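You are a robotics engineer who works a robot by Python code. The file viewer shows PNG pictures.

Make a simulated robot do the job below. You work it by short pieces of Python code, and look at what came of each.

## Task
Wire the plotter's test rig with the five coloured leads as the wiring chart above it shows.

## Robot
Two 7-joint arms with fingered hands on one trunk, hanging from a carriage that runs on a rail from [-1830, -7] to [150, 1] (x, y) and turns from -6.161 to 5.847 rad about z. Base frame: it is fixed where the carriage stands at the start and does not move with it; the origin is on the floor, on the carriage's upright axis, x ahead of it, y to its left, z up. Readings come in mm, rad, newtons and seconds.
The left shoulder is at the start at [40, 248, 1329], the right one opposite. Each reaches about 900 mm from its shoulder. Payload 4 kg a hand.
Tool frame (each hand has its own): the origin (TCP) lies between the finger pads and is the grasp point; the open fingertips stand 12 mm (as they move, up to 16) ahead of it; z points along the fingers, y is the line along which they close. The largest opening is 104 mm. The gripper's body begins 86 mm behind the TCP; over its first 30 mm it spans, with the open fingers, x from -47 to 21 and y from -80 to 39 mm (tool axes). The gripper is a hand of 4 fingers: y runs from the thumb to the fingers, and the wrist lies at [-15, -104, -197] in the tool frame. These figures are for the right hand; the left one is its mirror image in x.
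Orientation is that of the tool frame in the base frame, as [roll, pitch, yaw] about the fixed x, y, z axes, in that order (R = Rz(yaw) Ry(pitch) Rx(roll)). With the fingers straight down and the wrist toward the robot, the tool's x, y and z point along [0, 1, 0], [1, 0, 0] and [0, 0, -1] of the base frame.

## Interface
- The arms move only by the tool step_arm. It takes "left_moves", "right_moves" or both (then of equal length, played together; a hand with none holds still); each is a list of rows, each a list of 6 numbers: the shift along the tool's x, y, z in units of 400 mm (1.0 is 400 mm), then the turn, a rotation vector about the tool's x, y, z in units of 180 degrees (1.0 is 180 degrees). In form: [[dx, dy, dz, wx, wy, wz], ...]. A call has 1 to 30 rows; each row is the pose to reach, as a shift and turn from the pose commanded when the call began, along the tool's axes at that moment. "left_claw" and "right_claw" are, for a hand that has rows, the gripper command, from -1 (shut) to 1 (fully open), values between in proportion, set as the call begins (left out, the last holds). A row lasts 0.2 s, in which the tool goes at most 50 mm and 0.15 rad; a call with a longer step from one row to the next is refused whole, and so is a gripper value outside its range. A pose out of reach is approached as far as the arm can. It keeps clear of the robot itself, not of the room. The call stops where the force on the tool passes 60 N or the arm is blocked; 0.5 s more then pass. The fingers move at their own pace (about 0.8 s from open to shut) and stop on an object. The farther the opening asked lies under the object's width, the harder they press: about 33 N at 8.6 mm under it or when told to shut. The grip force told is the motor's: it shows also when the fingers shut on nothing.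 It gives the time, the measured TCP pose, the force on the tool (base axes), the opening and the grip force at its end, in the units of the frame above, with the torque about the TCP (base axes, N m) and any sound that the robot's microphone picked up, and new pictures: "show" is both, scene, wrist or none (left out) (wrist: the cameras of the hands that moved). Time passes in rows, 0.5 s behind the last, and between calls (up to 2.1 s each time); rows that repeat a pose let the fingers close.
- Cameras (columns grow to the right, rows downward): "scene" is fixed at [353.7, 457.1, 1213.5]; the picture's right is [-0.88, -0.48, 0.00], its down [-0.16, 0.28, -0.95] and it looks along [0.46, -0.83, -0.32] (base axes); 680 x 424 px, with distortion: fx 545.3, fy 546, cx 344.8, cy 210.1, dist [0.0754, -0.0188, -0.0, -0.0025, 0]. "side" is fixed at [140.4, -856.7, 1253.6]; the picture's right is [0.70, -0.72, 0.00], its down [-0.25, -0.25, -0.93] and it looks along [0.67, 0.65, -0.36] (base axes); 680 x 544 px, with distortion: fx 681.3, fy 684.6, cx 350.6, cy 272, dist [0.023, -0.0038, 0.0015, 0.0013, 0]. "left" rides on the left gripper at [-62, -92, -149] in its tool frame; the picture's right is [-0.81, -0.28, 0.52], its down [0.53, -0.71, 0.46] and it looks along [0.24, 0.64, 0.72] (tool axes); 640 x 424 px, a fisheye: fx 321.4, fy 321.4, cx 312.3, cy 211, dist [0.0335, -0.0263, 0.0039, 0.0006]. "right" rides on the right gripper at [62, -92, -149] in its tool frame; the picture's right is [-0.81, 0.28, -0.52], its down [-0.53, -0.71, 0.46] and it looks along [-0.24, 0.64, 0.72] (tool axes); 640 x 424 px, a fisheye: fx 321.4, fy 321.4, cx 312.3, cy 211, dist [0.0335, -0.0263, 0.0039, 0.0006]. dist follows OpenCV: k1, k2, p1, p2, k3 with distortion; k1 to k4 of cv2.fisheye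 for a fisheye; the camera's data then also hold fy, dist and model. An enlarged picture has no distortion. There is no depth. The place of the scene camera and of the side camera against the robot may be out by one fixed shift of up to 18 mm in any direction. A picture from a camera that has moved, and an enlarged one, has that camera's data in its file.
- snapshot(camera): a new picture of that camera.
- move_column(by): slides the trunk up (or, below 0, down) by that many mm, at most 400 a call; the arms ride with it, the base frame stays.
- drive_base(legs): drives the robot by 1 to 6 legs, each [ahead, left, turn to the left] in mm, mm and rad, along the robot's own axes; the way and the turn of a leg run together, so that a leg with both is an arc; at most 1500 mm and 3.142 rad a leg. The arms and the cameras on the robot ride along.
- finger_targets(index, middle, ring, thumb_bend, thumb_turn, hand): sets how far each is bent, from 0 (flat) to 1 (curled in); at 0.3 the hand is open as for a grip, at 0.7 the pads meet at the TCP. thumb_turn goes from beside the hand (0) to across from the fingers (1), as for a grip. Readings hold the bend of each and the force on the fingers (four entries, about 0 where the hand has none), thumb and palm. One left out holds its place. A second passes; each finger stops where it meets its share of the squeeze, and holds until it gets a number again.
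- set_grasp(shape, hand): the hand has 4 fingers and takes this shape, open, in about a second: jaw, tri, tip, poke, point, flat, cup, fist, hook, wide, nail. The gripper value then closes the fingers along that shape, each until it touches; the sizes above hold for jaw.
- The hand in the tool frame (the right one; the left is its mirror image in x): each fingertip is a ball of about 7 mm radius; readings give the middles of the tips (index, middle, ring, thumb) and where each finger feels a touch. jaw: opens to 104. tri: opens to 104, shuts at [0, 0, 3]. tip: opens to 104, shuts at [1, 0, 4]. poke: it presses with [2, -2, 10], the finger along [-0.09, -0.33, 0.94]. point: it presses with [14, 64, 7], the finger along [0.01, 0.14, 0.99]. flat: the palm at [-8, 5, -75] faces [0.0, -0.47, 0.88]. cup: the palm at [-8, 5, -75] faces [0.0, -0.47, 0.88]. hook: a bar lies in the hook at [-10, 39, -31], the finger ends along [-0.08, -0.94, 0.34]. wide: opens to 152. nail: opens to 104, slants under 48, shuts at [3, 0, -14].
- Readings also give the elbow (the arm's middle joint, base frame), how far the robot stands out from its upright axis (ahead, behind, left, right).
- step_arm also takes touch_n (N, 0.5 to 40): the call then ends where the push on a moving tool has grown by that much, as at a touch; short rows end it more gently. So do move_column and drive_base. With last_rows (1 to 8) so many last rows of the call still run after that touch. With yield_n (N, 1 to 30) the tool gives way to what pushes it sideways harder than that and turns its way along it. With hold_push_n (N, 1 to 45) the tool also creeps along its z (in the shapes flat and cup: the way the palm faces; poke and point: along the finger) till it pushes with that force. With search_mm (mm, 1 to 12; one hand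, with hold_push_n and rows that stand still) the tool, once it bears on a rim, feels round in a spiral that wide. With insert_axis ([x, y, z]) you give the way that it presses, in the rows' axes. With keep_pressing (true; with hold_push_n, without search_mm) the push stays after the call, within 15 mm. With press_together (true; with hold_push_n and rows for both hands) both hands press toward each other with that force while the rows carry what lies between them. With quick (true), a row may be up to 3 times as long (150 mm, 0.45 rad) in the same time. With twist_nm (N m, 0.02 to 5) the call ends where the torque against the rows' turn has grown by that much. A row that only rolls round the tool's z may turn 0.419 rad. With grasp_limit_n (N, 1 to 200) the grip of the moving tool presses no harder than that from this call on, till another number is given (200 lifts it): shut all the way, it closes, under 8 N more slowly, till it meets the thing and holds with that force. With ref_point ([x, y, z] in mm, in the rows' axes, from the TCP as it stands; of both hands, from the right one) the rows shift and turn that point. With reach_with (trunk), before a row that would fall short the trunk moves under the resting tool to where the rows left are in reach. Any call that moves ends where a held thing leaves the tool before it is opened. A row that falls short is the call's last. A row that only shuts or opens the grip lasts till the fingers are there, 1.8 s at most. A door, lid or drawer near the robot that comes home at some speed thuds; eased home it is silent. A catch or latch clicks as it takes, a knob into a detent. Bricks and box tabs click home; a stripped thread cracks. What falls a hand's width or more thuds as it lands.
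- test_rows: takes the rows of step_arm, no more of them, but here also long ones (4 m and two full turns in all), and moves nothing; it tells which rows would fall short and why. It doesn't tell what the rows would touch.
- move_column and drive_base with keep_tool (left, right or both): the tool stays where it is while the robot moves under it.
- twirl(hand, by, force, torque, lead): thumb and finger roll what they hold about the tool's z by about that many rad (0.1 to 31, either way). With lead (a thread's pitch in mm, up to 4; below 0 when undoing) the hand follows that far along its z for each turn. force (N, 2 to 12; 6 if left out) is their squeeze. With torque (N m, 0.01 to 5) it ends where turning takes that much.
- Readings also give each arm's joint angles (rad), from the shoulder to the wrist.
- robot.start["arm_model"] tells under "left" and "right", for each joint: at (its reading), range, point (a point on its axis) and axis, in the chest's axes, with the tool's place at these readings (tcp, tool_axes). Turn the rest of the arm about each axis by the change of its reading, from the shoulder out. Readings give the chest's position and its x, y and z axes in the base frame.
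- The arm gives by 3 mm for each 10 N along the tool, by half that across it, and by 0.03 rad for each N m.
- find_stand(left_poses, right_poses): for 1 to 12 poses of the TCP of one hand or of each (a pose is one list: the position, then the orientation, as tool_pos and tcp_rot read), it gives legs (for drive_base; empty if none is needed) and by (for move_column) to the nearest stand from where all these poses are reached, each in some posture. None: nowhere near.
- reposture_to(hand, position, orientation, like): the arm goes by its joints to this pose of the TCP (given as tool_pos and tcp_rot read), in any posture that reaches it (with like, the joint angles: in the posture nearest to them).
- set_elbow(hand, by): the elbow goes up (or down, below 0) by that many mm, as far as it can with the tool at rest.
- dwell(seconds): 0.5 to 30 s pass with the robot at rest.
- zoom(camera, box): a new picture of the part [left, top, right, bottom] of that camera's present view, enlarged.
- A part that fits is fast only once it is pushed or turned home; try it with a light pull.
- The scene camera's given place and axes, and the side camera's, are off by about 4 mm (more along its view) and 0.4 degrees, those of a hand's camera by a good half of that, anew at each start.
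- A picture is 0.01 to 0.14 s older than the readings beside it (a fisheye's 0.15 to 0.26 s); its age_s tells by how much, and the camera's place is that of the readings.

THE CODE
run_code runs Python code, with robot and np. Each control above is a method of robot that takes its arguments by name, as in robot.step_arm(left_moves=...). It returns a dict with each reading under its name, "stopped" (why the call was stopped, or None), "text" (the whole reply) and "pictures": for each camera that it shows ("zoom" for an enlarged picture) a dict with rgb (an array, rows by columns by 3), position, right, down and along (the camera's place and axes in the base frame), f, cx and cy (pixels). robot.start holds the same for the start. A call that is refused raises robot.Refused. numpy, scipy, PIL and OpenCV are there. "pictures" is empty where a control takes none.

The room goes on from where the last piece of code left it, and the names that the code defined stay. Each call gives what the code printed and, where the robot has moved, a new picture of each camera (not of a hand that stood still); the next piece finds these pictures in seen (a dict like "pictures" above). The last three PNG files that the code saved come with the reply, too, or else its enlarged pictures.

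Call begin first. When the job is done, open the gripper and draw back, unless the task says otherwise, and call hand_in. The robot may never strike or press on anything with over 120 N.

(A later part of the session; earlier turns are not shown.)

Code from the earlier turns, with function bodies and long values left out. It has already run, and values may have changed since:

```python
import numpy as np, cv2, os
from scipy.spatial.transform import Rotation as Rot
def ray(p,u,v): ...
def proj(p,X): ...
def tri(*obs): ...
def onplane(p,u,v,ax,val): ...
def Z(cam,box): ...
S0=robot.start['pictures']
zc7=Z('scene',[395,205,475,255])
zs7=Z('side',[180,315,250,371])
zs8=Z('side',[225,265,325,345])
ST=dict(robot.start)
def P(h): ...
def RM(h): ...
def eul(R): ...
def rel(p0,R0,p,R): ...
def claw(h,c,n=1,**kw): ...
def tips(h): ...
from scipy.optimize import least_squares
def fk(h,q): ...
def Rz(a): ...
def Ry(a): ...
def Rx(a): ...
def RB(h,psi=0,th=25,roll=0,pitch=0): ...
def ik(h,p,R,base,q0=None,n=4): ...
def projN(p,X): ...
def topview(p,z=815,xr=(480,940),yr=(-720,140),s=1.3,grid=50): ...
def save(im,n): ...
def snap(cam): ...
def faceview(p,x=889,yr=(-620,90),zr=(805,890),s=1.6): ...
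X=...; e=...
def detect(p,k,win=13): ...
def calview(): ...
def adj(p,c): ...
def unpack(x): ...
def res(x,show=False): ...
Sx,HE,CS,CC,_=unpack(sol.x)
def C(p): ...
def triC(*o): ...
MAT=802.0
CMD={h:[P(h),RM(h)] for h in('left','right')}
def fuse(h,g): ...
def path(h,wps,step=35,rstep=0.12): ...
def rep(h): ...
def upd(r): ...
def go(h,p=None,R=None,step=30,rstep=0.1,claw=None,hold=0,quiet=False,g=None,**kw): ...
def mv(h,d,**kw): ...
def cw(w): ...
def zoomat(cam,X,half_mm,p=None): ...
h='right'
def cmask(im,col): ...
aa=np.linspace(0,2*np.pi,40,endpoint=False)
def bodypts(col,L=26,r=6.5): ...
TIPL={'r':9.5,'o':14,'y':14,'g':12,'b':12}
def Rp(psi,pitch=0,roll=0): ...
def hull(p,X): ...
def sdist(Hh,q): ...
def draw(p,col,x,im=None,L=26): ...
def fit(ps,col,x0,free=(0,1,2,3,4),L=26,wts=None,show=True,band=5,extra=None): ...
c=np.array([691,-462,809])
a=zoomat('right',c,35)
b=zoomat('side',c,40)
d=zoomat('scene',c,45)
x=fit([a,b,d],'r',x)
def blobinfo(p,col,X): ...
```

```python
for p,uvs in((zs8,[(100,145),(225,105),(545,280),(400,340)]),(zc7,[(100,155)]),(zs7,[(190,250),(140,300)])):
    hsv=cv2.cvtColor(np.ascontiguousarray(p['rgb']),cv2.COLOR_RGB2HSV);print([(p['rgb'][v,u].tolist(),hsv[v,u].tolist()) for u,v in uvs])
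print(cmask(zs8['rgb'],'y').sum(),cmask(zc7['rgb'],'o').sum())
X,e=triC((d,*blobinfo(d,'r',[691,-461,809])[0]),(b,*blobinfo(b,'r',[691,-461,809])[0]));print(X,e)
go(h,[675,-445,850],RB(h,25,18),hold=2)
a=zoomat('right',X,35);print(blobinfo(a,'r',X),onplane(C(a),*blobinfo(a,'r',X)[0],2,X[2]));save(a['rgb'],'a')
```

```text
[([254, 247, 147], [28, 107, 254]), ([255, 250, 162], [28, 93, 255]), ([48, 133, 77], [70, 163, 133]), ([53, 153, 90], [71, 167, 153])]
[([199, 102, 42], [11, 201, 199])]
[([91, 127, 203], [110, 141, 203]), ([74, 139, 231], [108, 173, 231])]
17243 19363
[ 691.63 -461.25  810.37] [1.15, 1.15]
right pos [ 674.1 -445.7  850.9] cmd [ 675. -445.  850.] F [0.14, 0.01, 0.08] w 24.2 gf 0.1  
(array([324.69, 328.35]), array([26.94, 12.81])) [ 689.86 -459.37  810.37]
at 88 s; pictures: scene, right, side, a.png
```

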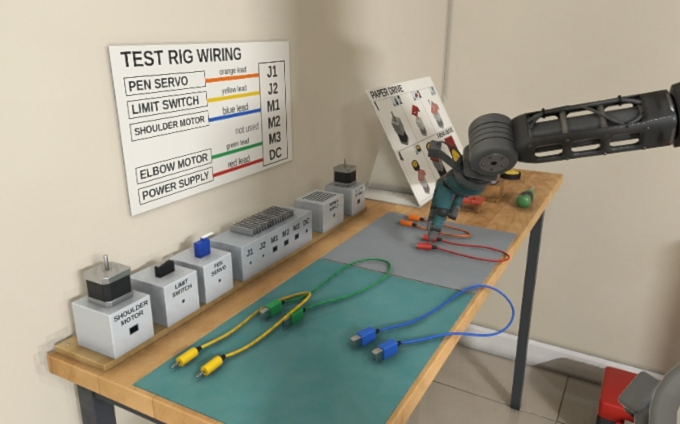

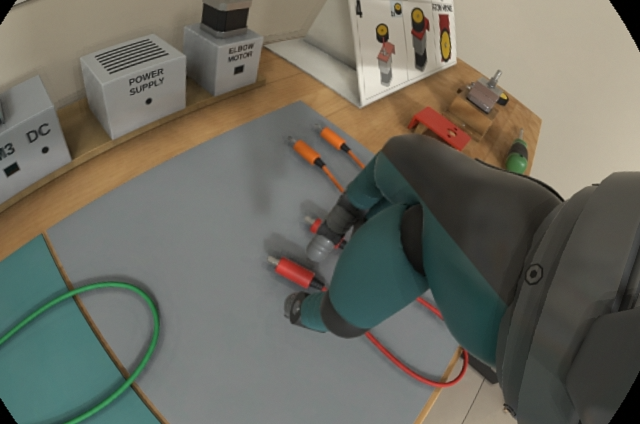

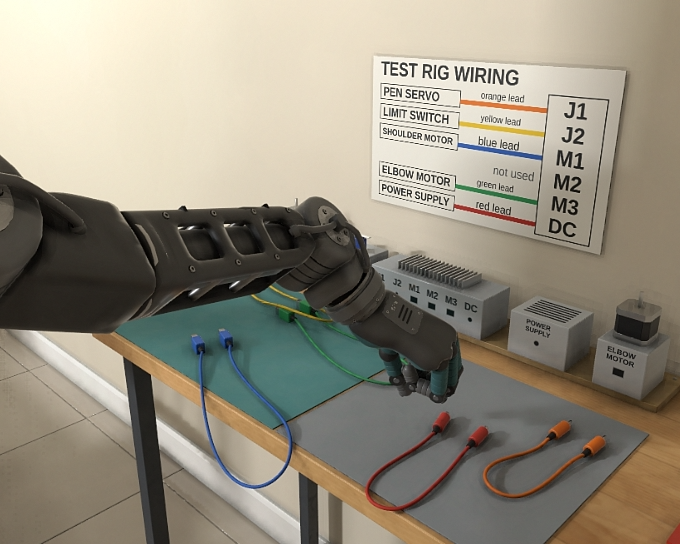

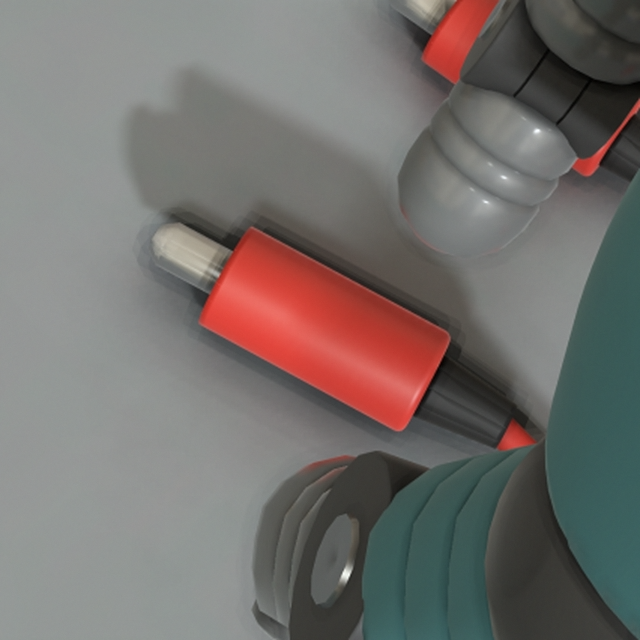

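```python
def bodypts(col,L=25,r=6.0):
    L=25
    if col in'roy':
        return np.array([[x,rr*np.cos(t),rr*np.sin(t)] for x,rr in((-L/2,r-.6),(-L/2+.6,r),(L/2-.6,r),(L/2,r-.6)) for t in aa])
    o=[]
    for sx in(-1,1):
        for sy in(-1,1):
            for sz in(-1,1):
                for d in([1,0,0],[0,1,0],[0,0,1],[.707,.707,0],[.707,0,.707],[0,.707,.707],[.577,.577,.577]):
                    o.append(np.array([sx,sy,sz])*(np.array([L/2,8.5,6.5])-1.2+1.2*np.array(d)))
    return np.array(o)
draw.__defaults__=(None,25);fit.__defaults__=((0,1,2,3,4),25,None,True,5,None)
def cmask(im,col):
    hsv=cv2.cvtColor(np.ascontiguousarray(im),cv2.COLOR_RGB2HSV);H,S,V=[hsv[...,i].astype(int) for i in range(3)]
    m={'r':((H<7)|(H>172))&(S>95)&(V>60),'o':(H>=7)&(H<17)&(S>155)&(V>90),'y':(H>21)&(H<35)&(((S>130)&(V>90))|((S>60)&(V>230))),'g':(H>52)&(H<78)&(S>110)&(V>45),'b':(H>103)&(H<122)&(S>100)&(V>60)}[col]
    return cv2.morphologyEx(m.astype('u1'),cv2.MORPH_OPEN,np.ones((3,3)))
x=fit([a],'r',[690.3,-460.6,808,4,0,0],free=(0,1,3),show=False)
def upd(r):
    for k in('left_touch','right_touch'):ST.pop(k,None)
    for k,v in r.items():
        if k!='pictures': ST[k]=v
    ST['_mean']='right_mean force' in r
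    ST['_snd']=' | '.join(l for l in r['text'].split('\n') if any(w in l.lower() for w in('sound','click','thud','heard','microphone')))
    return r
def fing(h):print(' tips',tips(h)[[0,3]].tolist(),'touch',ST.get(h+'_touch'),ST[h+'_finger forces'],ST[h+'_bend'])
BALL=np.array([0.3,-0.9,3.4])
R=RB(h,x[3],12);c=np.array([x[0],x[1],MAT+9])-1.0*Rp(x[3])[:,0]
go(h,c-R@BALL+[0,0,20],R,claw=cw(20))
go(h,c-R@BALL+[0,0,3],R,step=6,hold=1)
mv(h,[0,0,-7],step=0.7,touch_n=2);fing(h)
r=go(h,hold=3,hold_push_n=3);fing(h)
r=go(h,claw=-1,hold=6,grasp_limit_n=6,hold_push_n=3);fing(h)
c=P(h)+RM(h)@BALL
a=zoomat('right',c,30);b=zoomat('side',c,30);d=zoomat('scene',c,40)
save(a['rgb'],'a');save(b['rgb'],'b');save(d['rgb'],'c')
```

```text
fit r [ 690.84 -460.45  808.     13.36    0.      0.  ] tip [ 712.24 -455.36  808.  ] n [218] med 0.25
right pos [ 689.2 -461.6  833.5] cmd [ 689.1 -461.7  834.1] F [-0.3, 0.7, 0.5] w 21.4 gf 0.0  
right pos [ 689.2 -461.7  817.8] cmd [ 689.1 -461.8  817.3] F [0.3, -0.1, 0.1] w 21.5 gf 0.0  
right pos [ 689.9 -460.9  813.8] cmd [ 689.1 -461.8  813.8] F [-0.3, -0.4, 1.0] w 21.2 gf 0.1 STOP: stopped in row 8 (right hand): the force on the tool changed by as much as was asked; the commanded pose now lies on the row's line, as far along as the tool got 
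 tips [[-0.7, 18.0, 4.7], [-0.2, -19.1, 2.2]] touch [None, None, None, [-6.4, -20.8, 11.2]] [0.0, 0.0, 0.1, 0.0, 1.9, 0.0] [0.61, 0.93, 0.95, 0.62, 1.0]
right pos [ 690.  -460.8  813.7] cmd [ 690.  -460.8  813.7] F [-0.13, 0.42, 2.12] w 21.5 gf 0.1  
 tips [[-0.7, 18.0, 4.7], [-0.2, -19.1, 2.2]] touch [None, None, None, [-5.6, -19.5, 11.0]] [0.0, 0.0, 0.0, 0.1, 2.4, 0.1] [0.61, 0.93, 0.95, 0.61, 1.0]
right pos [ 689.9 -460.5  814.2] cmd [ 689.9 -460.5  814.2] F [-0.14, 0.83, 2.42] w 4.3 gf 5.5  
 tips [[1.6, 7.1, 3.4], [-0.5, -13.8, 3.3]] touch [[0.7, 2.4, 4.2], None, None, [-1.5, -10.9, 6.3]] [6.3, 0.0, 0.1, 0.0, 8.8, 0.0] [0.69, 1.0, 1.0, 0.67, 1.0]
at 96 s; pictures: scene, right, side, a.png, b.png, c.png
```

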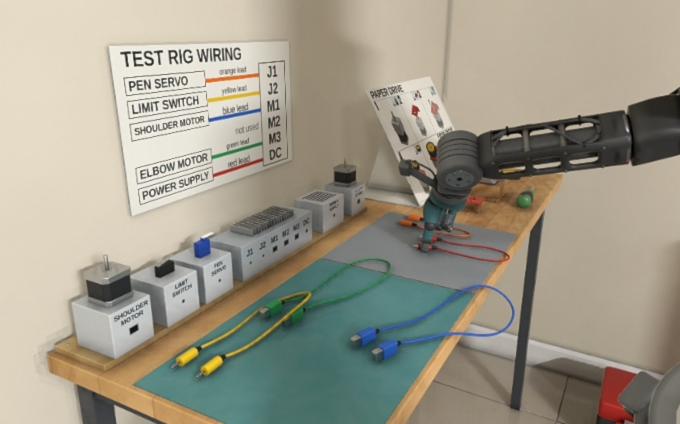

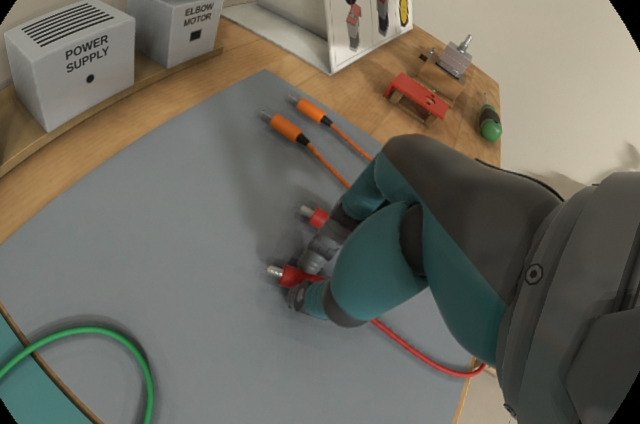

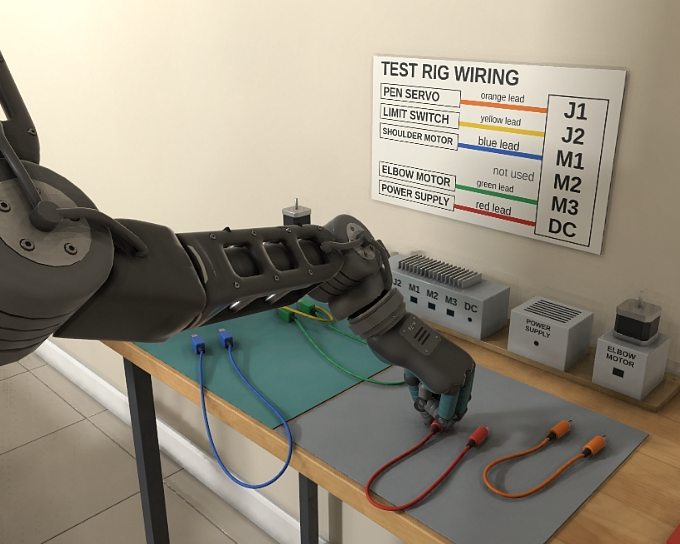

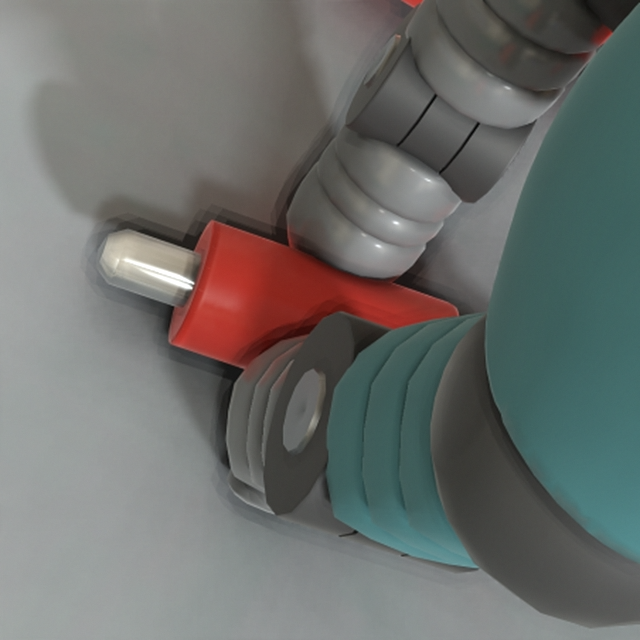

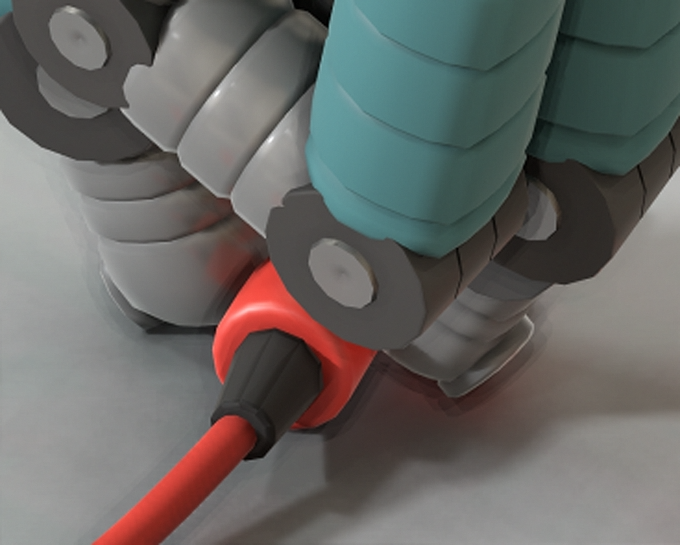

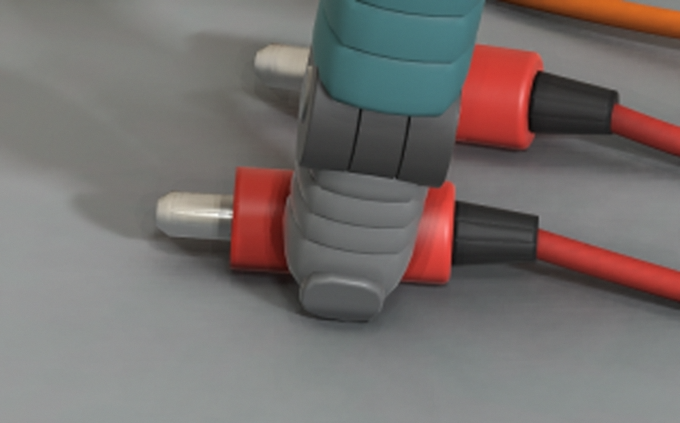

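```python
mv(h,[0,0,24],step=4,hold=2);fing(h)
c=P(h)+RM(h)@BALL
a=zoomat('right',c,30);b=zoomat('side',c,30);d=zoomat('scene',c,40)
save(a['rgb'],'a');save(b['rgb'],'b');save(d['rgb'],'c')
```

```text
right pos [ 689.7 -460.4  836.6] cmd [ 689.9 -460.5  838.2] F [0.15, 0.31, 0.26] w 2.5 gf 2.8  
 tips [[0.7, 6.8, 3.9], [0.2, -15.0, 3.9]] touch [[1.3, 3.1, 6.4], None, None, [0.0, -8.9, 5.5]] [3.9, 0.0, 0.0, 0.0, 3.8, 0.0] [0.68, 0.98, 0.99, 0.68, 1.0]
at 97 s; pictures: scene, right, side, a.png, b.png, c.png
```

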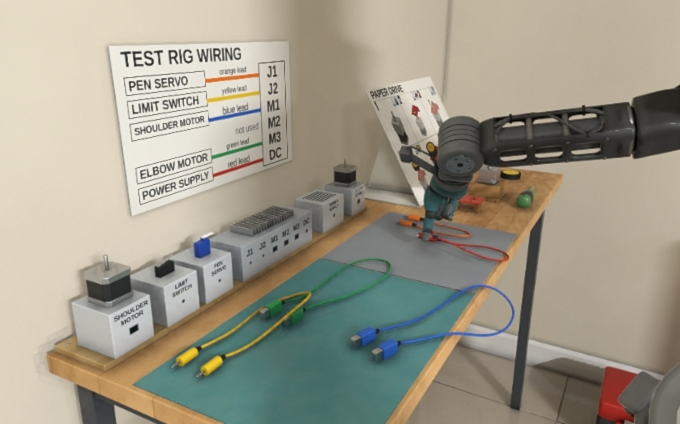

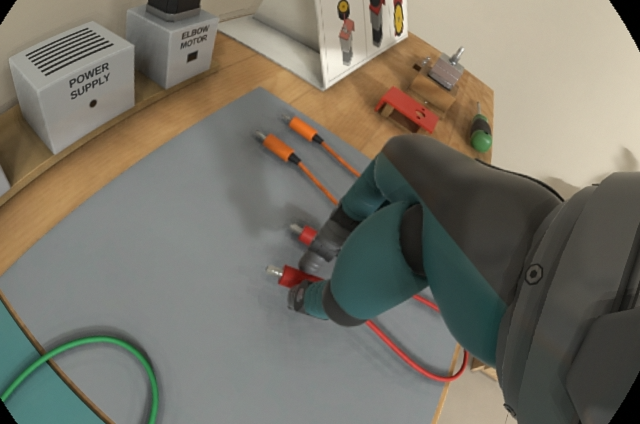

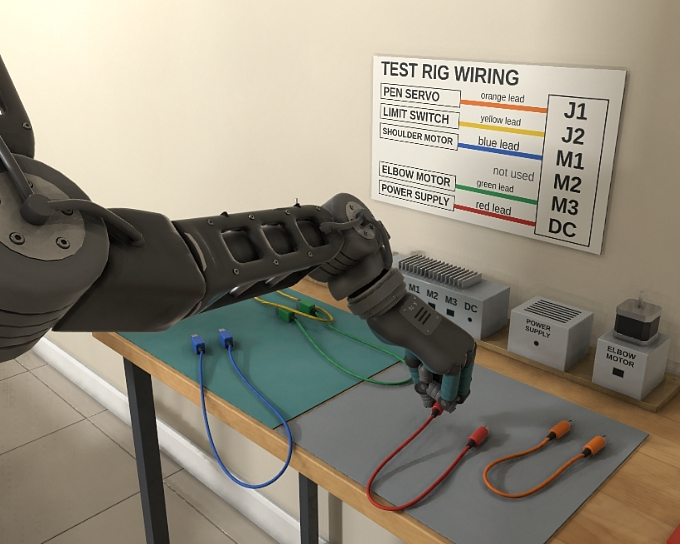

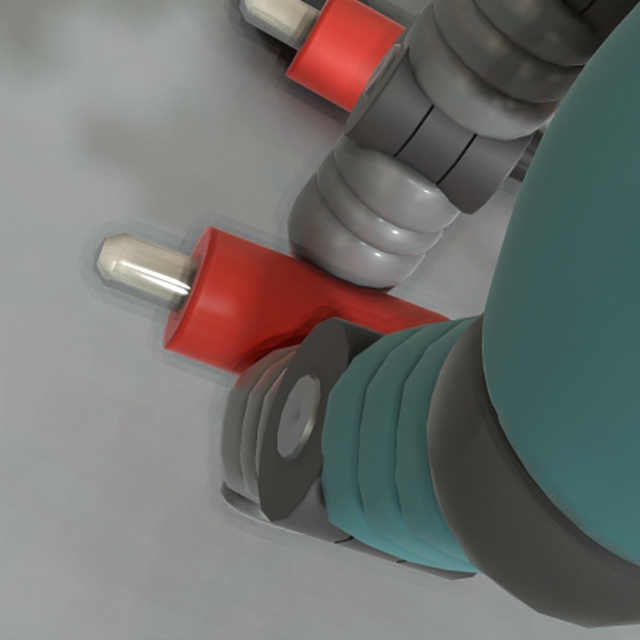

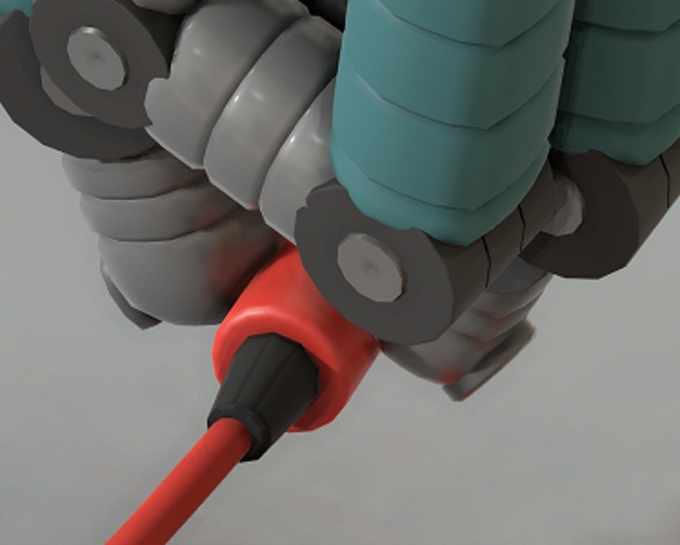

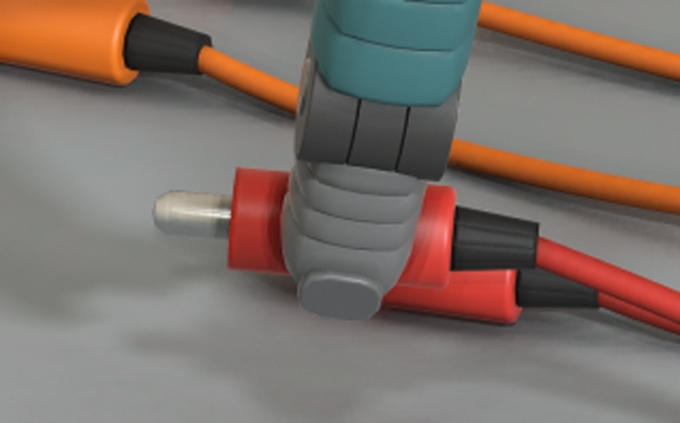

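```python
x=fit([a,b,d],'r',list(c+[1,3,-2])+[13,0,0],band=4)
for i in range(3):
    upd(robot.dwell(seconds=2));rep(h);fing(h)
a2=zoomat('right',c,30);b2=zoomat('side',c,30);d2=zoomat('scene',c,40)
x=fit([a2,b2,d2],'r',x)
print(RM(h).T@(x[:3]-P(h)))
```

```text
fit r [ 689.85 -458.11  829.39   13.07   -0.95    0.  ] tip [ 711.27 -453.14  829.03] n [200, 137, 121] med 0.27
right pos [ 689.9 -460.4  836.7] cmd [ 689.9 -460.5  838.2] F [0.02, -0.04, -0.1] w 2.5 gf 2.7  
 tips [[0.7, 6.8, 3.9], [0.2, -15.0, 3.9]] touch [[1.9, 3.2, 5.7], None, None, [0.2, -8.7, 6.2]] [3.8, 0.1, 0.0, 0.0, 3.8, 0.0] [0.68, 0.98, 0.99, 0.68, 1.0]
right pos [ 689.9 -460.4  836.7] cmd [ 689.9 -460.5  838.2] F [-0.01, 0.0, 0.03] w 2.7 gf 3.4  
 tips [[1.4, 8.7, 3.7], [-0.4, -14.4, 3.4]] touch [[0.1, 3.5, 6.1], None, None, [-0.5, -8.2, 6.4]] [4.0, 0.0, 0.1, 0.1, 3.9, 0.0] [0.68, 0.97, 0.99, 0.68, 1.0]
right pos [ 689.9 -460.4  836.7] cmd [ 689.9 -460.5  838.2] F [-0.02, 0.18, -0.37] w 2.7 gf 2.5  
 tips [[1.4, 8.7, 3.7], [-0.4, -14.4, 3.4]] touch [[0.0, 3.1, 6.3], None, None, [-1.3, -9.3, 5.8]] [4.1, 0.0, 0.0, 0.0, 3.9, 0.1] [0.68, 0.97, 0.99, 0.68, 1.0]
fit r [ 689.82 -458.38  829.65   14.21   -0.86    0.  ] tip [ 711.14 -452.98  829.32] n [169, 126, 97] med 0.25
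[-1.12 -2.01  6.96]
at 103 s; pictures: scene, side, fit.png
```

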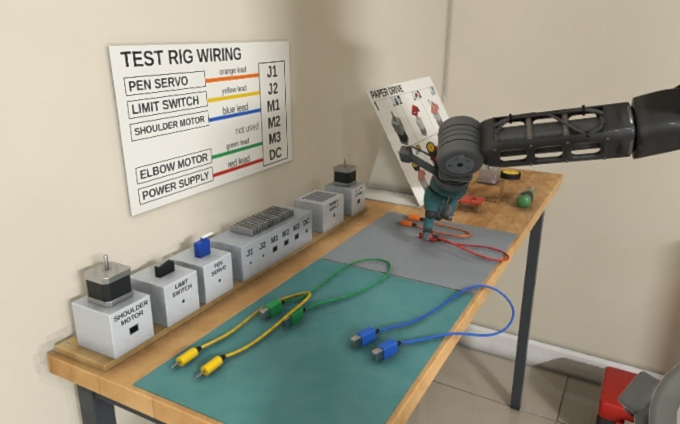

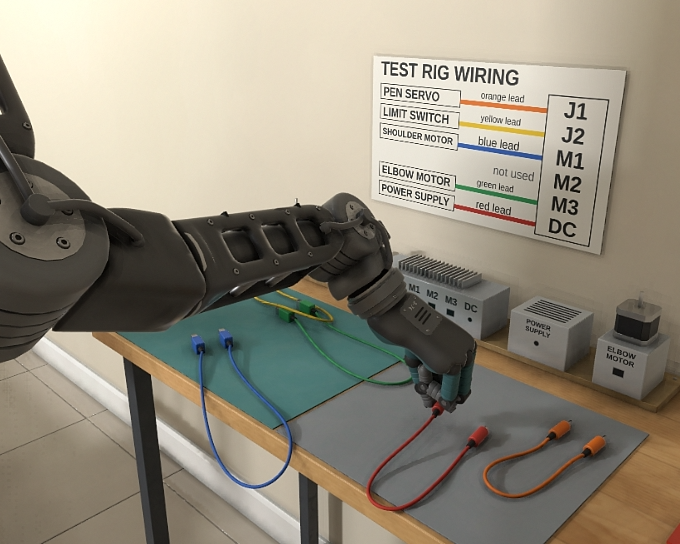

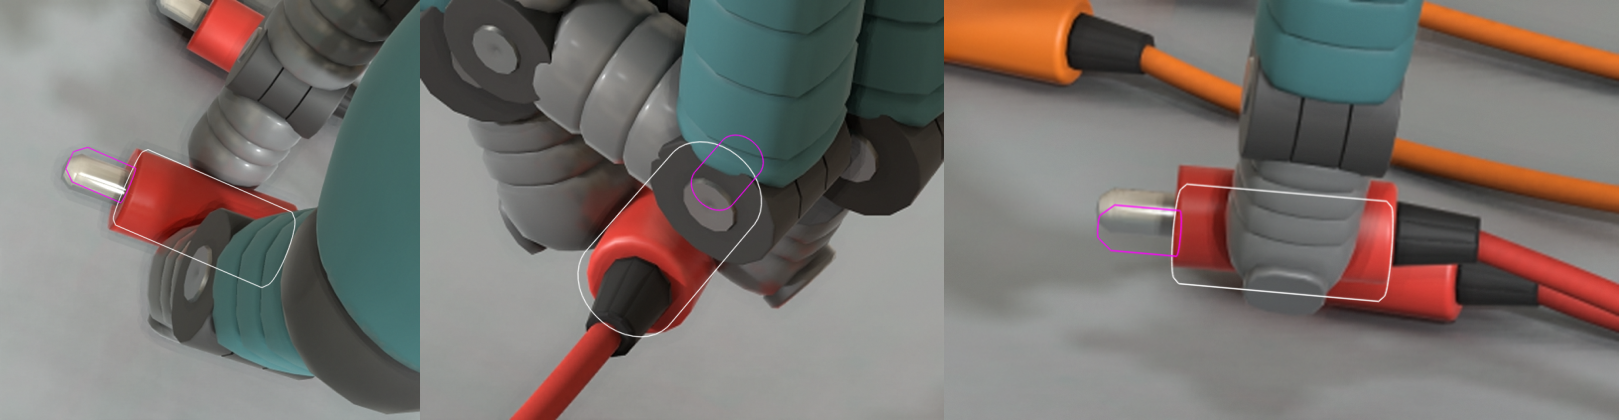

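```python
mv(h,[0,0,-12],step=4)
for gl in (10,15):
    r=go(h,claw=-1,hold=6,grasp_limit_n=gl);fing(h)
    if r['stopped']:break
c=P(h)+RM(h)@BALL
a=zoomat('right',c,30);b=zoomat('side',c,30);d=zoomat('scene',c,40)
def multi(ps,name='m',Hh=420):
    ims=[p['rgb'] if isinstance(p,dict) else p for p in ps]
    save(np.hstack([cv2.resize(np.ascontiguousarray(i),(int(i.shape[1]*Hh/i.shape[0]),Hh),interpolation=cv2.INTER_AREA) for i in ims]),name)
multi([a,b,d])
```

```text
right pos [ 690.  -461.9  825.3] cmd [ 689.9 -460.5  826.2] F [-1.2, -0.2, -0.2] w 2.7 gf 3.4  
right pos [ 689.9 -462.   825.5] cmd [ 689.9 -460.5  826.2] F [0.04, 0.08, -0.04] w 3.2 gf 4.7  
 tips [[1.0, 7.2, 3.2], [-0.4, -14.4, 3.4]] touch [[0.4, 3.1, 4.6], None, None, [-0.7, -9.4, 5.7]] [4.9, 0.0, 0.1, 0.0, 5.1, 0.0] [0.68, 0.99, 1.0, 0.68, 1.0]
right pos [ 689.9 -462.   825.5] cmd [ 689.9 -460.5  826.2] F [0.3, -0.01, -0.27] w 2.9 gf 6.8  
 tips [[0.3, 6.6, 4.3], [-1.3, -13.6, 3.1]] touch [[1.1, 2.0, 4.5], None, None, [0.3, -9.1, 5.4]] [7.5, 0.1, 0.1, 0.1, 7.2, 0.0] [0.69, 1.0, 1.0, 0.66, 1.0]
at 108 s; pictures: scene, right, side, m.png
```

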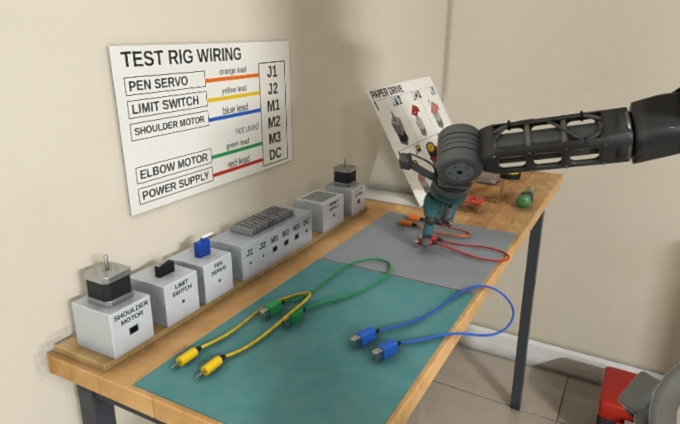

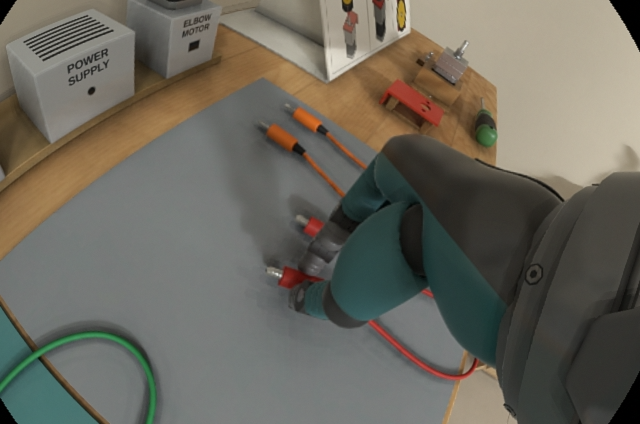

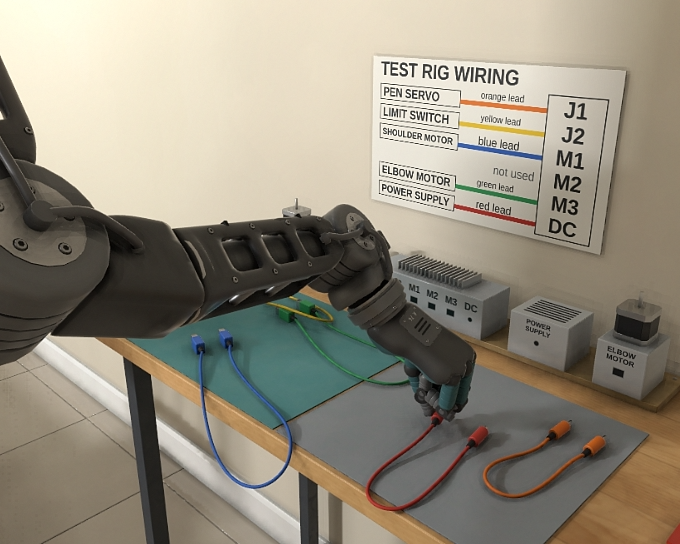

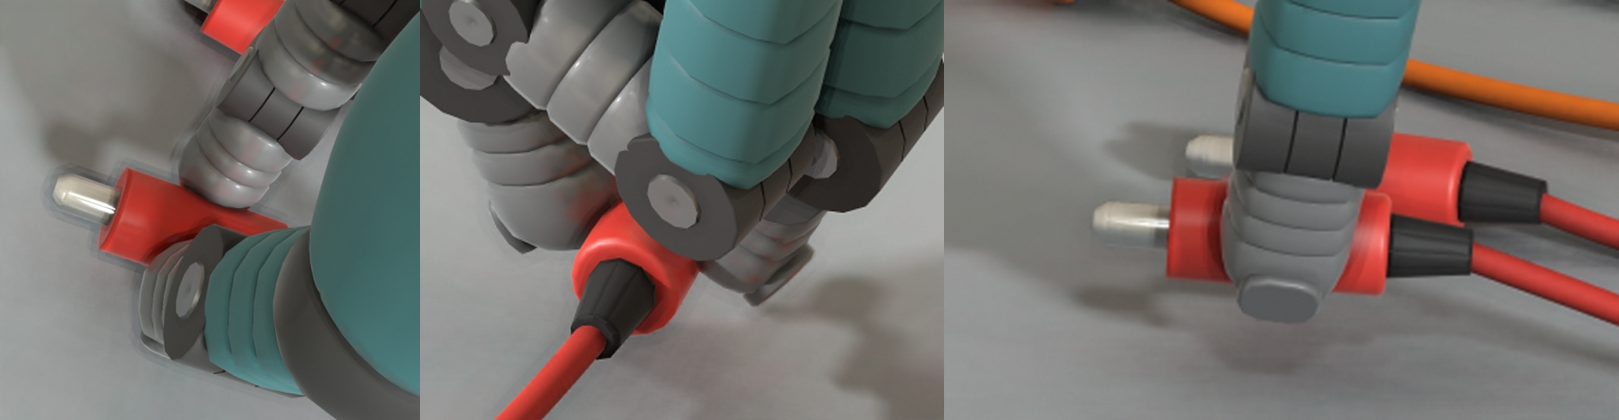

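```python
SOC={k:np.array([v[0],v[1],836.3]) for k,v in Sx.items()}
x=fit([a,b],'r',list(c+[0,2,-3])+[13,0,0],band=3,show=False)
G={}
def setgrip(h,x,col):
    R=Rp(*x[3:]);G['R']=RM(h).T@R;G['tip']=RM(h).T@(x[:3]+R[:,0]*(12.5+TIPL[col])-P(h));G['col']=col;G['c']=RM(h).T@(x[:3]-P(h))
    print('in hand: centre',G['c'],'tip',G['tip'],'axis',G['R'][:,0])
def plugpose(tip,psi=0,pitch=0,roll=0):
    R=Rp(psi,pitch,roll)@G['R'].T;return np.array(tip,float)-R@G['tip'],R
x[3]=13.5;x[4]=-1
setgrip(h,x,'r')
go(h,*plugpose([720,-450,850],10),step=10)
go(h,*plugpose([800,-400,850],5),step=12);fing(h)
go(h,*plugpose(SOC['DC']+[-30,0,5],0),step=12)
go(h,*plugpose(SOC['DC']+[-10,0,0],0),step=6,hold=2,touch_n=3);fing(h)
def look(X,half=28,cams=('right','scene','side'),name='m',Hh=480):
    ps=[zoomat(cm,X,half*(1 if cm in('left','right') else 1.4)) for cm in cams];multi(ps,name,Hh);return ps
a,d,b=look(SOC['DC']+[-15,0,0])
```

```text
fit r [ 690.06 -457.33  816.58   12.75    0.      0.  ] tip [ 711.52 -452.48  816.58] n [176, 127] med 0.33
in hand: centre [-0.68 -4.54  8.96] tip [20.73 -4.6  14.  ] axis [ 0.97 -0.    0.23]
right pos [ 697.5 -458.7  859.5] cmd [ 697.7 -458.5  859. ] F [0.5, 0.1, -0.9] w 2.9 gf 6.9  
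right pos [ 776.2 -407.   859.1] cmd [ 776.9 -406.6  858.9] F [0.1, 0.0, -0.8] w 2.9 gf 7.1  
 tips [[0.3, 6.6, 4.3], [-1.3, -13.6, 3.1]] touch [[0.7, 2.6, 5.7], None, None, [-0.1, -9.6, 5.1]] [7.5, 0.0, 0.0, 0.0, 7.0, 0.0] [0.69, 1.0, 1.0, 0.66, 1.0]
right pos [ 838.8 -364.3  849.5] cmd [ 838.6 -362.5  850. ] F [0.4, 0.5, -0.8] w 2.9 gf 6.6  
right pos [ 858.9 -362.3  843.8] cmd [ 858.6 -362.   845.2] F [0.02, -0.11, -0.32] w 2.9 gf 6.9  
 tips [[0.3, 6.6, 4.3], [-1.3, -13.6, 3.1]] touch [[1.1, 1.3, 4.9], None, None, [0.1, -9.0, 5.2]] [7.4, 0.0, 0.0, 0.1, 7.0, 0.1] [0.69, 1.0, 1.0, 0.66, 1.0]
at 115 s; pictures: scene, right, side, m.png
```

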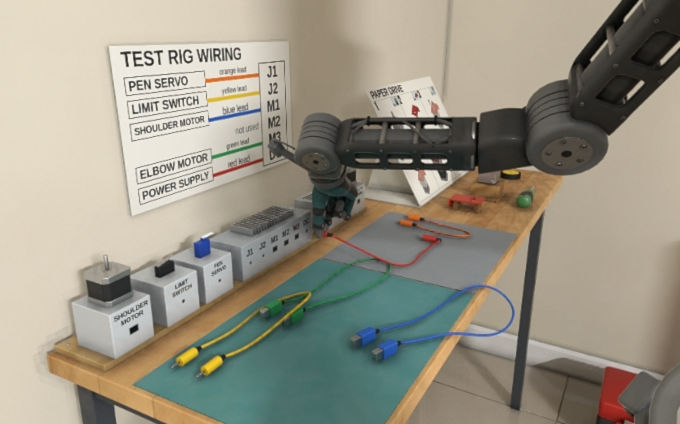

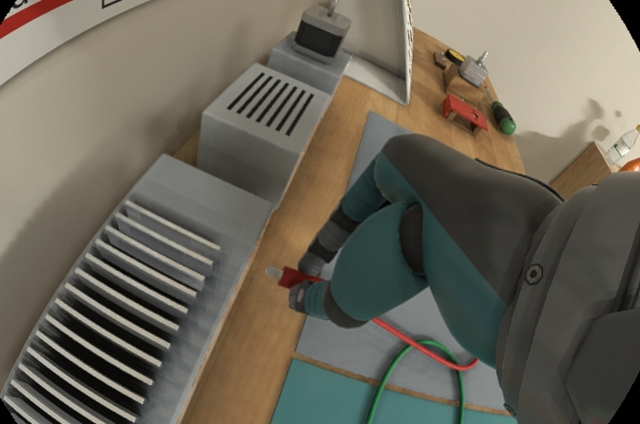

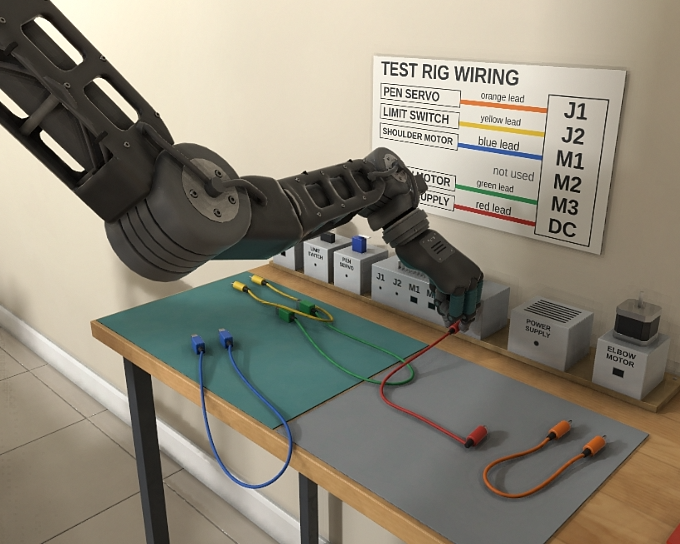

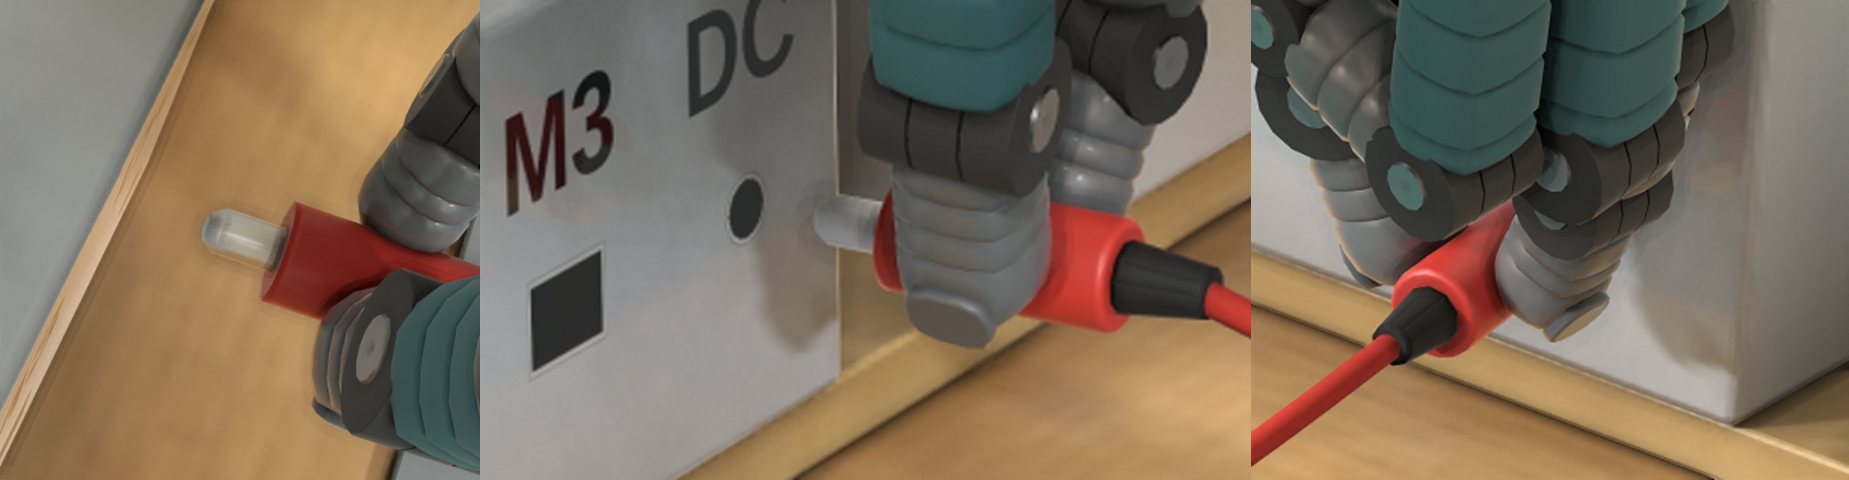

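```python
Bk,e=triC((d,647.5,258),(b,162,395));print('back',Bk,e)
Tp,e=triC((d,295,195),(a,271,299));print('tip',Tp,e)
print('socket scene',onplane(C(d),234,184,0,892),Sx['DC'])
ax=(Tp-Bk)/np.linalg.norm(Tp-Bk);print(ax,np.linalg.norm(Tp-Bk))
x=fit([d,b],'r',list(Bk+ax*22.5)+[0,0,0],band=1.5)
```

```text
back [ 837.15 -362.08  836.51] [0.12, 0.12]
tip [ 881.99 -355.    838.12] [0.31, 0.31]
socket scene [ 892.   -357.64  836.85] [ 891.99 -357.46  837.16]
[0.99 0.16 0.04] 45.416940811276035
fit r [ 861.17 -359.25  837.64    0.      0.      0.  ] tip [ 883.17 -359.25  837.64] n [152, 128] med 0.19
at 115 s; pictures: fit.png
```

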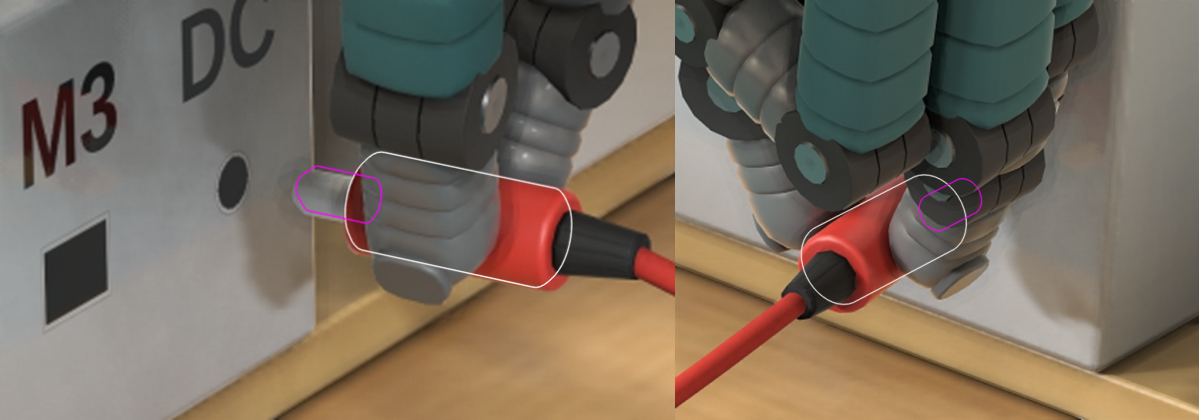

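```python
def hull(p,X):
    u,v=projN(p,X);q=np.stack([u,v],1);i=cv2.convexHull(q.astype('f4'),returnPoints=False)[:,0];return q[i]
def fit(ps,col,x0,free=(0,1,2,3,4),wts=None,show=True,band=3,extra=None):
    x=np.array(x0,float);B=bodypts(col);qs=[C(p) for p in ps];free=list(free);wts=wts or [1]*len(ps)
    cs=[]
    for p in ps:
        m=cmask(p['rgb'],col);cc,_=cv2.findContours(m,cv2.RETR_EXTERNAL,cv2.CHAIN_APPROX_NONE)
        c=np.concatenate([k[:,0,:] for k in cc]).astype(float) if cc else np.zeros((0,2));cs.append(c[::2])
    for bd,sc in((band,1.),(min(band,2),.5),(1.0,.25),(.6,.12)):
        sel=[];scl=[]
        for q,c in zip(qs,cs):
            s=((x[:3]-q['position'])@q['along'])/q['f'];d=sdist(hull(q,x[:3]+B@Rp(*x[3:]).T),c)*s if len(c) else np.zeros(0);sel.append(c[(d>-bd)&(d<max(bd,1.5))]);scl.append(s)
        def f(y):
            xx=x.copy();xx[free]=y;X=xx[:3]+B@Rp(*xx[3:]).T
            r=[w*(sdist(hull(q,X),c)+.5)*s for q,c,s,w in zip(qs,sel,scl,wts) if len(c)]
            r=[np.where(k>0,k*1.5,k) for k in r]
            r.append(0.02*(y-np.array(x0,float)[free]))
            if extra: r.append(extra(xx))
            return np.concatenate(r)
        def J(y):
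            return np.stack([(f(y+e*.03)-f(y-e*.03))/.06 for e in np.eye(len(y))],1)
        so=least_squares(f,x[free],J,loss='cauchy',f_scale=sc,max_nfev=30);x[free]=so.x
    tip=x[:3]+Rp(*x[3:])[:,0]*(12.5+TIPL[col])
    print('fit',col,x,'tip',tip,'n',[len(s) for s in sel],'med',round(float(np.median(np.abs(so.fun))),2))
    if show: multi([draw(p,col,x) for p in ps],'fit')
    return x
x=fit([d,b],'r',list(Bk+ax*22.5)+[8,2,0],band=1.5)
x2=fit([a,d,b],'r',x,band=1.5)
```

```text
fit r [ 859.64 -359.    837.62    5.78    1.31    0.  ] tip [ 881.52 -356.79  838.12] n [171, 154] med 0.11
fit r [ 859.51 -358.37  837.01    9.76   -2.41    0.  ] tip [ 881.17 -354.64  836.09] n [159, 159, 161] med 0.25
at 115 s; pictures: fit.png
```

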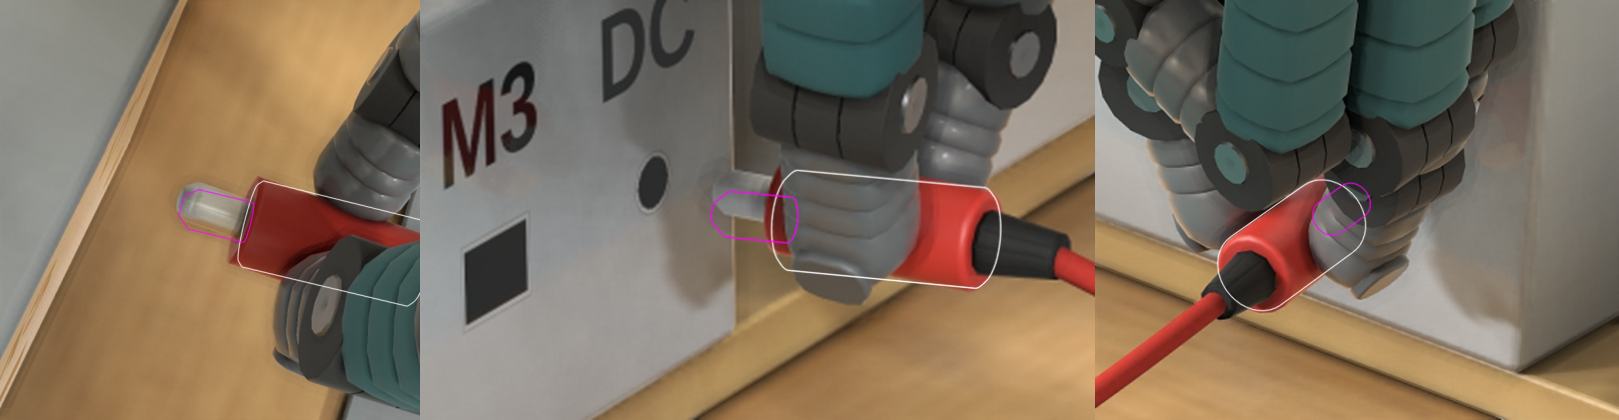

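```python
LB=26
def bodypts(col,L=None,r=6.0):
    L=LB
    if col in'roy':
        return np.array([[x,rr*np.cos(t),rr*np.sin(t)] for x,rr in((-L/2,r-.6),(-L/2+.6,r),(L/2-.6,r),(L/2,r-.6)) for t in aa])
    o=[]
    for sx in(-1,1):
        for sy in(-1,1):
            for sz in(-1,1):
                for d in([1,0,0],[0,1,0],[0,0,1],[.707,.707,0],[.707,0,.707],[0,.707,.707],[.577,.577,.577]):
                    o.append(np.array([sx,sy,sz])*(np.array([L/2,8.5,6.5])-1.2+1.2*np.array(d)))
    return np.array(o)
draw.__defaults__=(None,26)
def ishand(p):return min(np.linalg.norm(p['position']-S0[k]['position']) for k in('side','scene'))>1
def fit(ps,col,x0,free=(0,1,2,3,4),wts=None,show=True,band=3,extra=None):
    B=bodypts(col);qs=[C(p) for p in ps];wts=wts or [1]*len(ps);hs=[ishand(p) for p in ps]
    x=np.r_[np.array(x0,float)[:6],0,0,0];xi=x.copy();free=list(free)+([6,7,8] if any(hs) and not all(hs) else [])
    cs=[]
    for p in ps:
        m=cmask(p['rgb'],col);cc,_=cv2.findContours(m,cv2.RETR_EXTERNAL,cv2.CHAIN_APPROX_NONE)
        c=np.concatenate([k[:,0,:] for k in cc]).astype(float) if cc else np.zeros((0,2));cs.append(c[::2])
    for bd,sc in((band,1.),(min(band,2),.5),(1.0,.25),(.6,.12)):
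        sel=[];scl=[]
        for q,c,hh in zip(qs,cs,hs):
            s=((x[:3]-q['position'])@q['along'])/q['f'];d=sdist(hull(q,x[:3]+hh*x[6:]+B@Rp(*x[3:6]).T),c)*s if len(c) else np.zeros(0);sel.append(c[(d>-bd)&(d<max(bd,1.5))]);scl.append(s)
        def f(y):
            xx=x.copy();xx[free]=y;X=xx[:3]+B@Rp(*xx[3:6]).T
            r=[w*(sdist(hull(q,X+hh*xx[6:]),c)+.5)*s for q,c,s,w,hh in zip(qs,sel,scl,wts,hs) if len(c)]
            r=[np.where(k>0,k*1.5,k) for k in r]
            r.append(0.02*(y-xi[free]));r.append(xx[6:]*.1)
            if extra: r.append(extra(xx))
            return np.concatenate(r)
        def J(y):
            return np.stack([(f(y+e*.03)-f(y-e*.03))/.06 for e in np.eye(len(y))],1)
        so=least_squares(f,x[free],J,loss='cauchy',f_scale=sc,max_nfev=30);x[free]=so.x
    tip=x[:3]+Rp(*x[3:6])[:,0]*(LB/2+TIPL[col])
    print('fit',col,x[:6],'handoff',x[6:],'tip',tip,'n',[len(s) for s in sel],'med',round(float(np.median(np.abs(so.fun))),2))
    if show: multi([draw(p,col,x[:6]+hh*np.r_[x[6:],0,0,0]) for p,hh in zip(ps,hs)],'fit')
    return x[:6]
def setgrip(h,x,col,usecmd=True):
    p,Rh=CMD[h] if usecmd else (P(h),RM(h))
    R=Rp(*x[3:6]);G['R']=Rh.T@R;G['tip']=Rh.T@(x[:3]+R[:,0]*(LB/2+TIPL[col])-p);G['col']=col;G['c']=Rh.T@(x[:3]-p)
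    print('in hand: centre',G['c'],'tip',G['tip'],'axis',G['R'][:,0])
x=fit([d,b],'r',x,band=1.5,show=False)
x=fit([a,d,b],'r',x,band=2.5)
```

```text
fit r [ 860.35 -358.92  837.64    5.6     1.31    0.  ] handoff [0. 0. 0.] tip [ 882.74 -356.73  838.16] n [163, 153] med 0.09
fit r [ 860.33 -358.88  837.6     5.92    0.94    0.  ] handoff [-1.55  0.99 -1.32] tip [ 882.71 -356.56  837.97] n [212, 163, 153] med 0.1
at 115 s; pictures: fit.png
```

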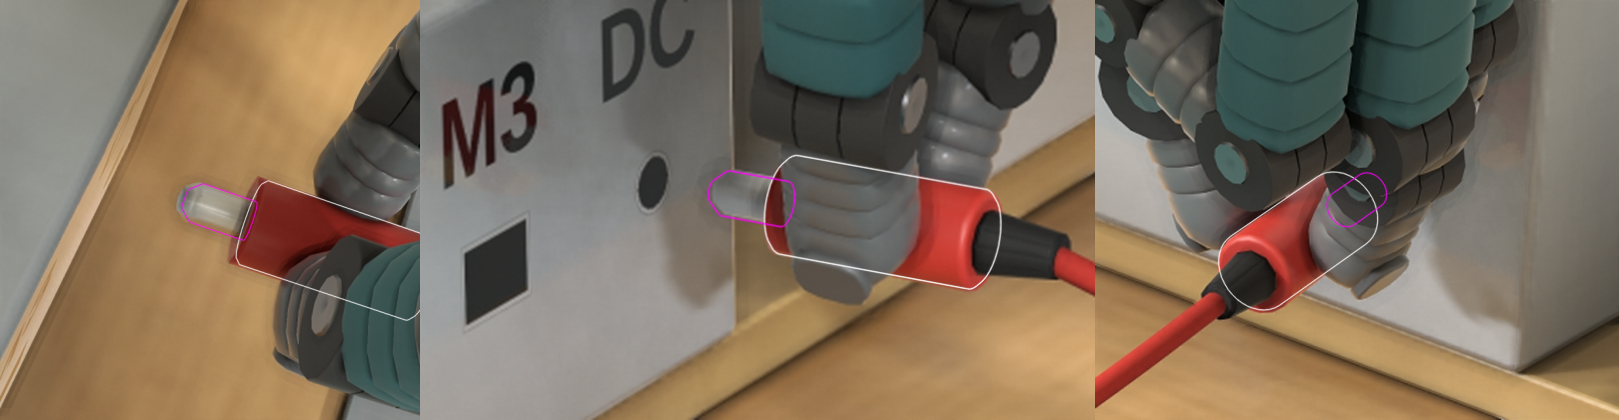

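```python
SOC={k:v.copy() for k,v in Sx.items()}
for k in SOC:SOC[k][2]=837.0
setgrip(h,x,'r')
go(h,*plugpose(SOC['DC']+[-3,0,0],0),step=2,rstep=.04,hold=2,touch_n=2);fing(h)
def meas(h,cams=('scene','side','right'),half=26,band=2,free=(0,1,2,3,4),**kw):
    p,Rh=CMD[h];c=p+Rh@G['c'];R=Rh@G['R'];e=Rot.from_matrix(R).as_euler('ZYX',degrees=True)
    ps=[zoomat(cm,c+R[:,0]*4,half*(1 if cm in('left','right') else 1.4)) for cm in cams]
    G['ps']=ps
    return fit(ps,G['col'],list(c)+[e[0],-e[1],e[2]],band=band,free=free,**kw)
x=meas(h);print(SOC['DC'])
```

```text
in hand: centre [-0.05 -3.11  7.78] tip [21.81 -5.49 12.54] axis [ 0.97 -0.11  0.21]
right pos [ 866.  -359.8  844.6] cmd [ 864.6 -360.3  844.6] F [0.6, 0.28, 0.19] w 2.9 gf 7.1  
 tips [[0.3, 6.6, 4.3], [-1.3, -13.6, 3.1]] touch [[1.3, 2.6, 6.2], None, None, [0.2, -9.7, 5.1]] [7.2, 0.1, 0.0, 0.0, 7.0, 0.1] [0.69, 1.0, 1.0, 0.66, 1.0]
fit r [ 866.19 -357.83  837.55    0.21    0.86    0.  ] handoff [-2.27  0.75 -2.12] tip [ 888.69 -357.75  837.88] n [154, 154, 246] med 0.12
[ 891.99 -357.46  837.  ]
at 117 s; pictures: scene, right, side, fit.png
```

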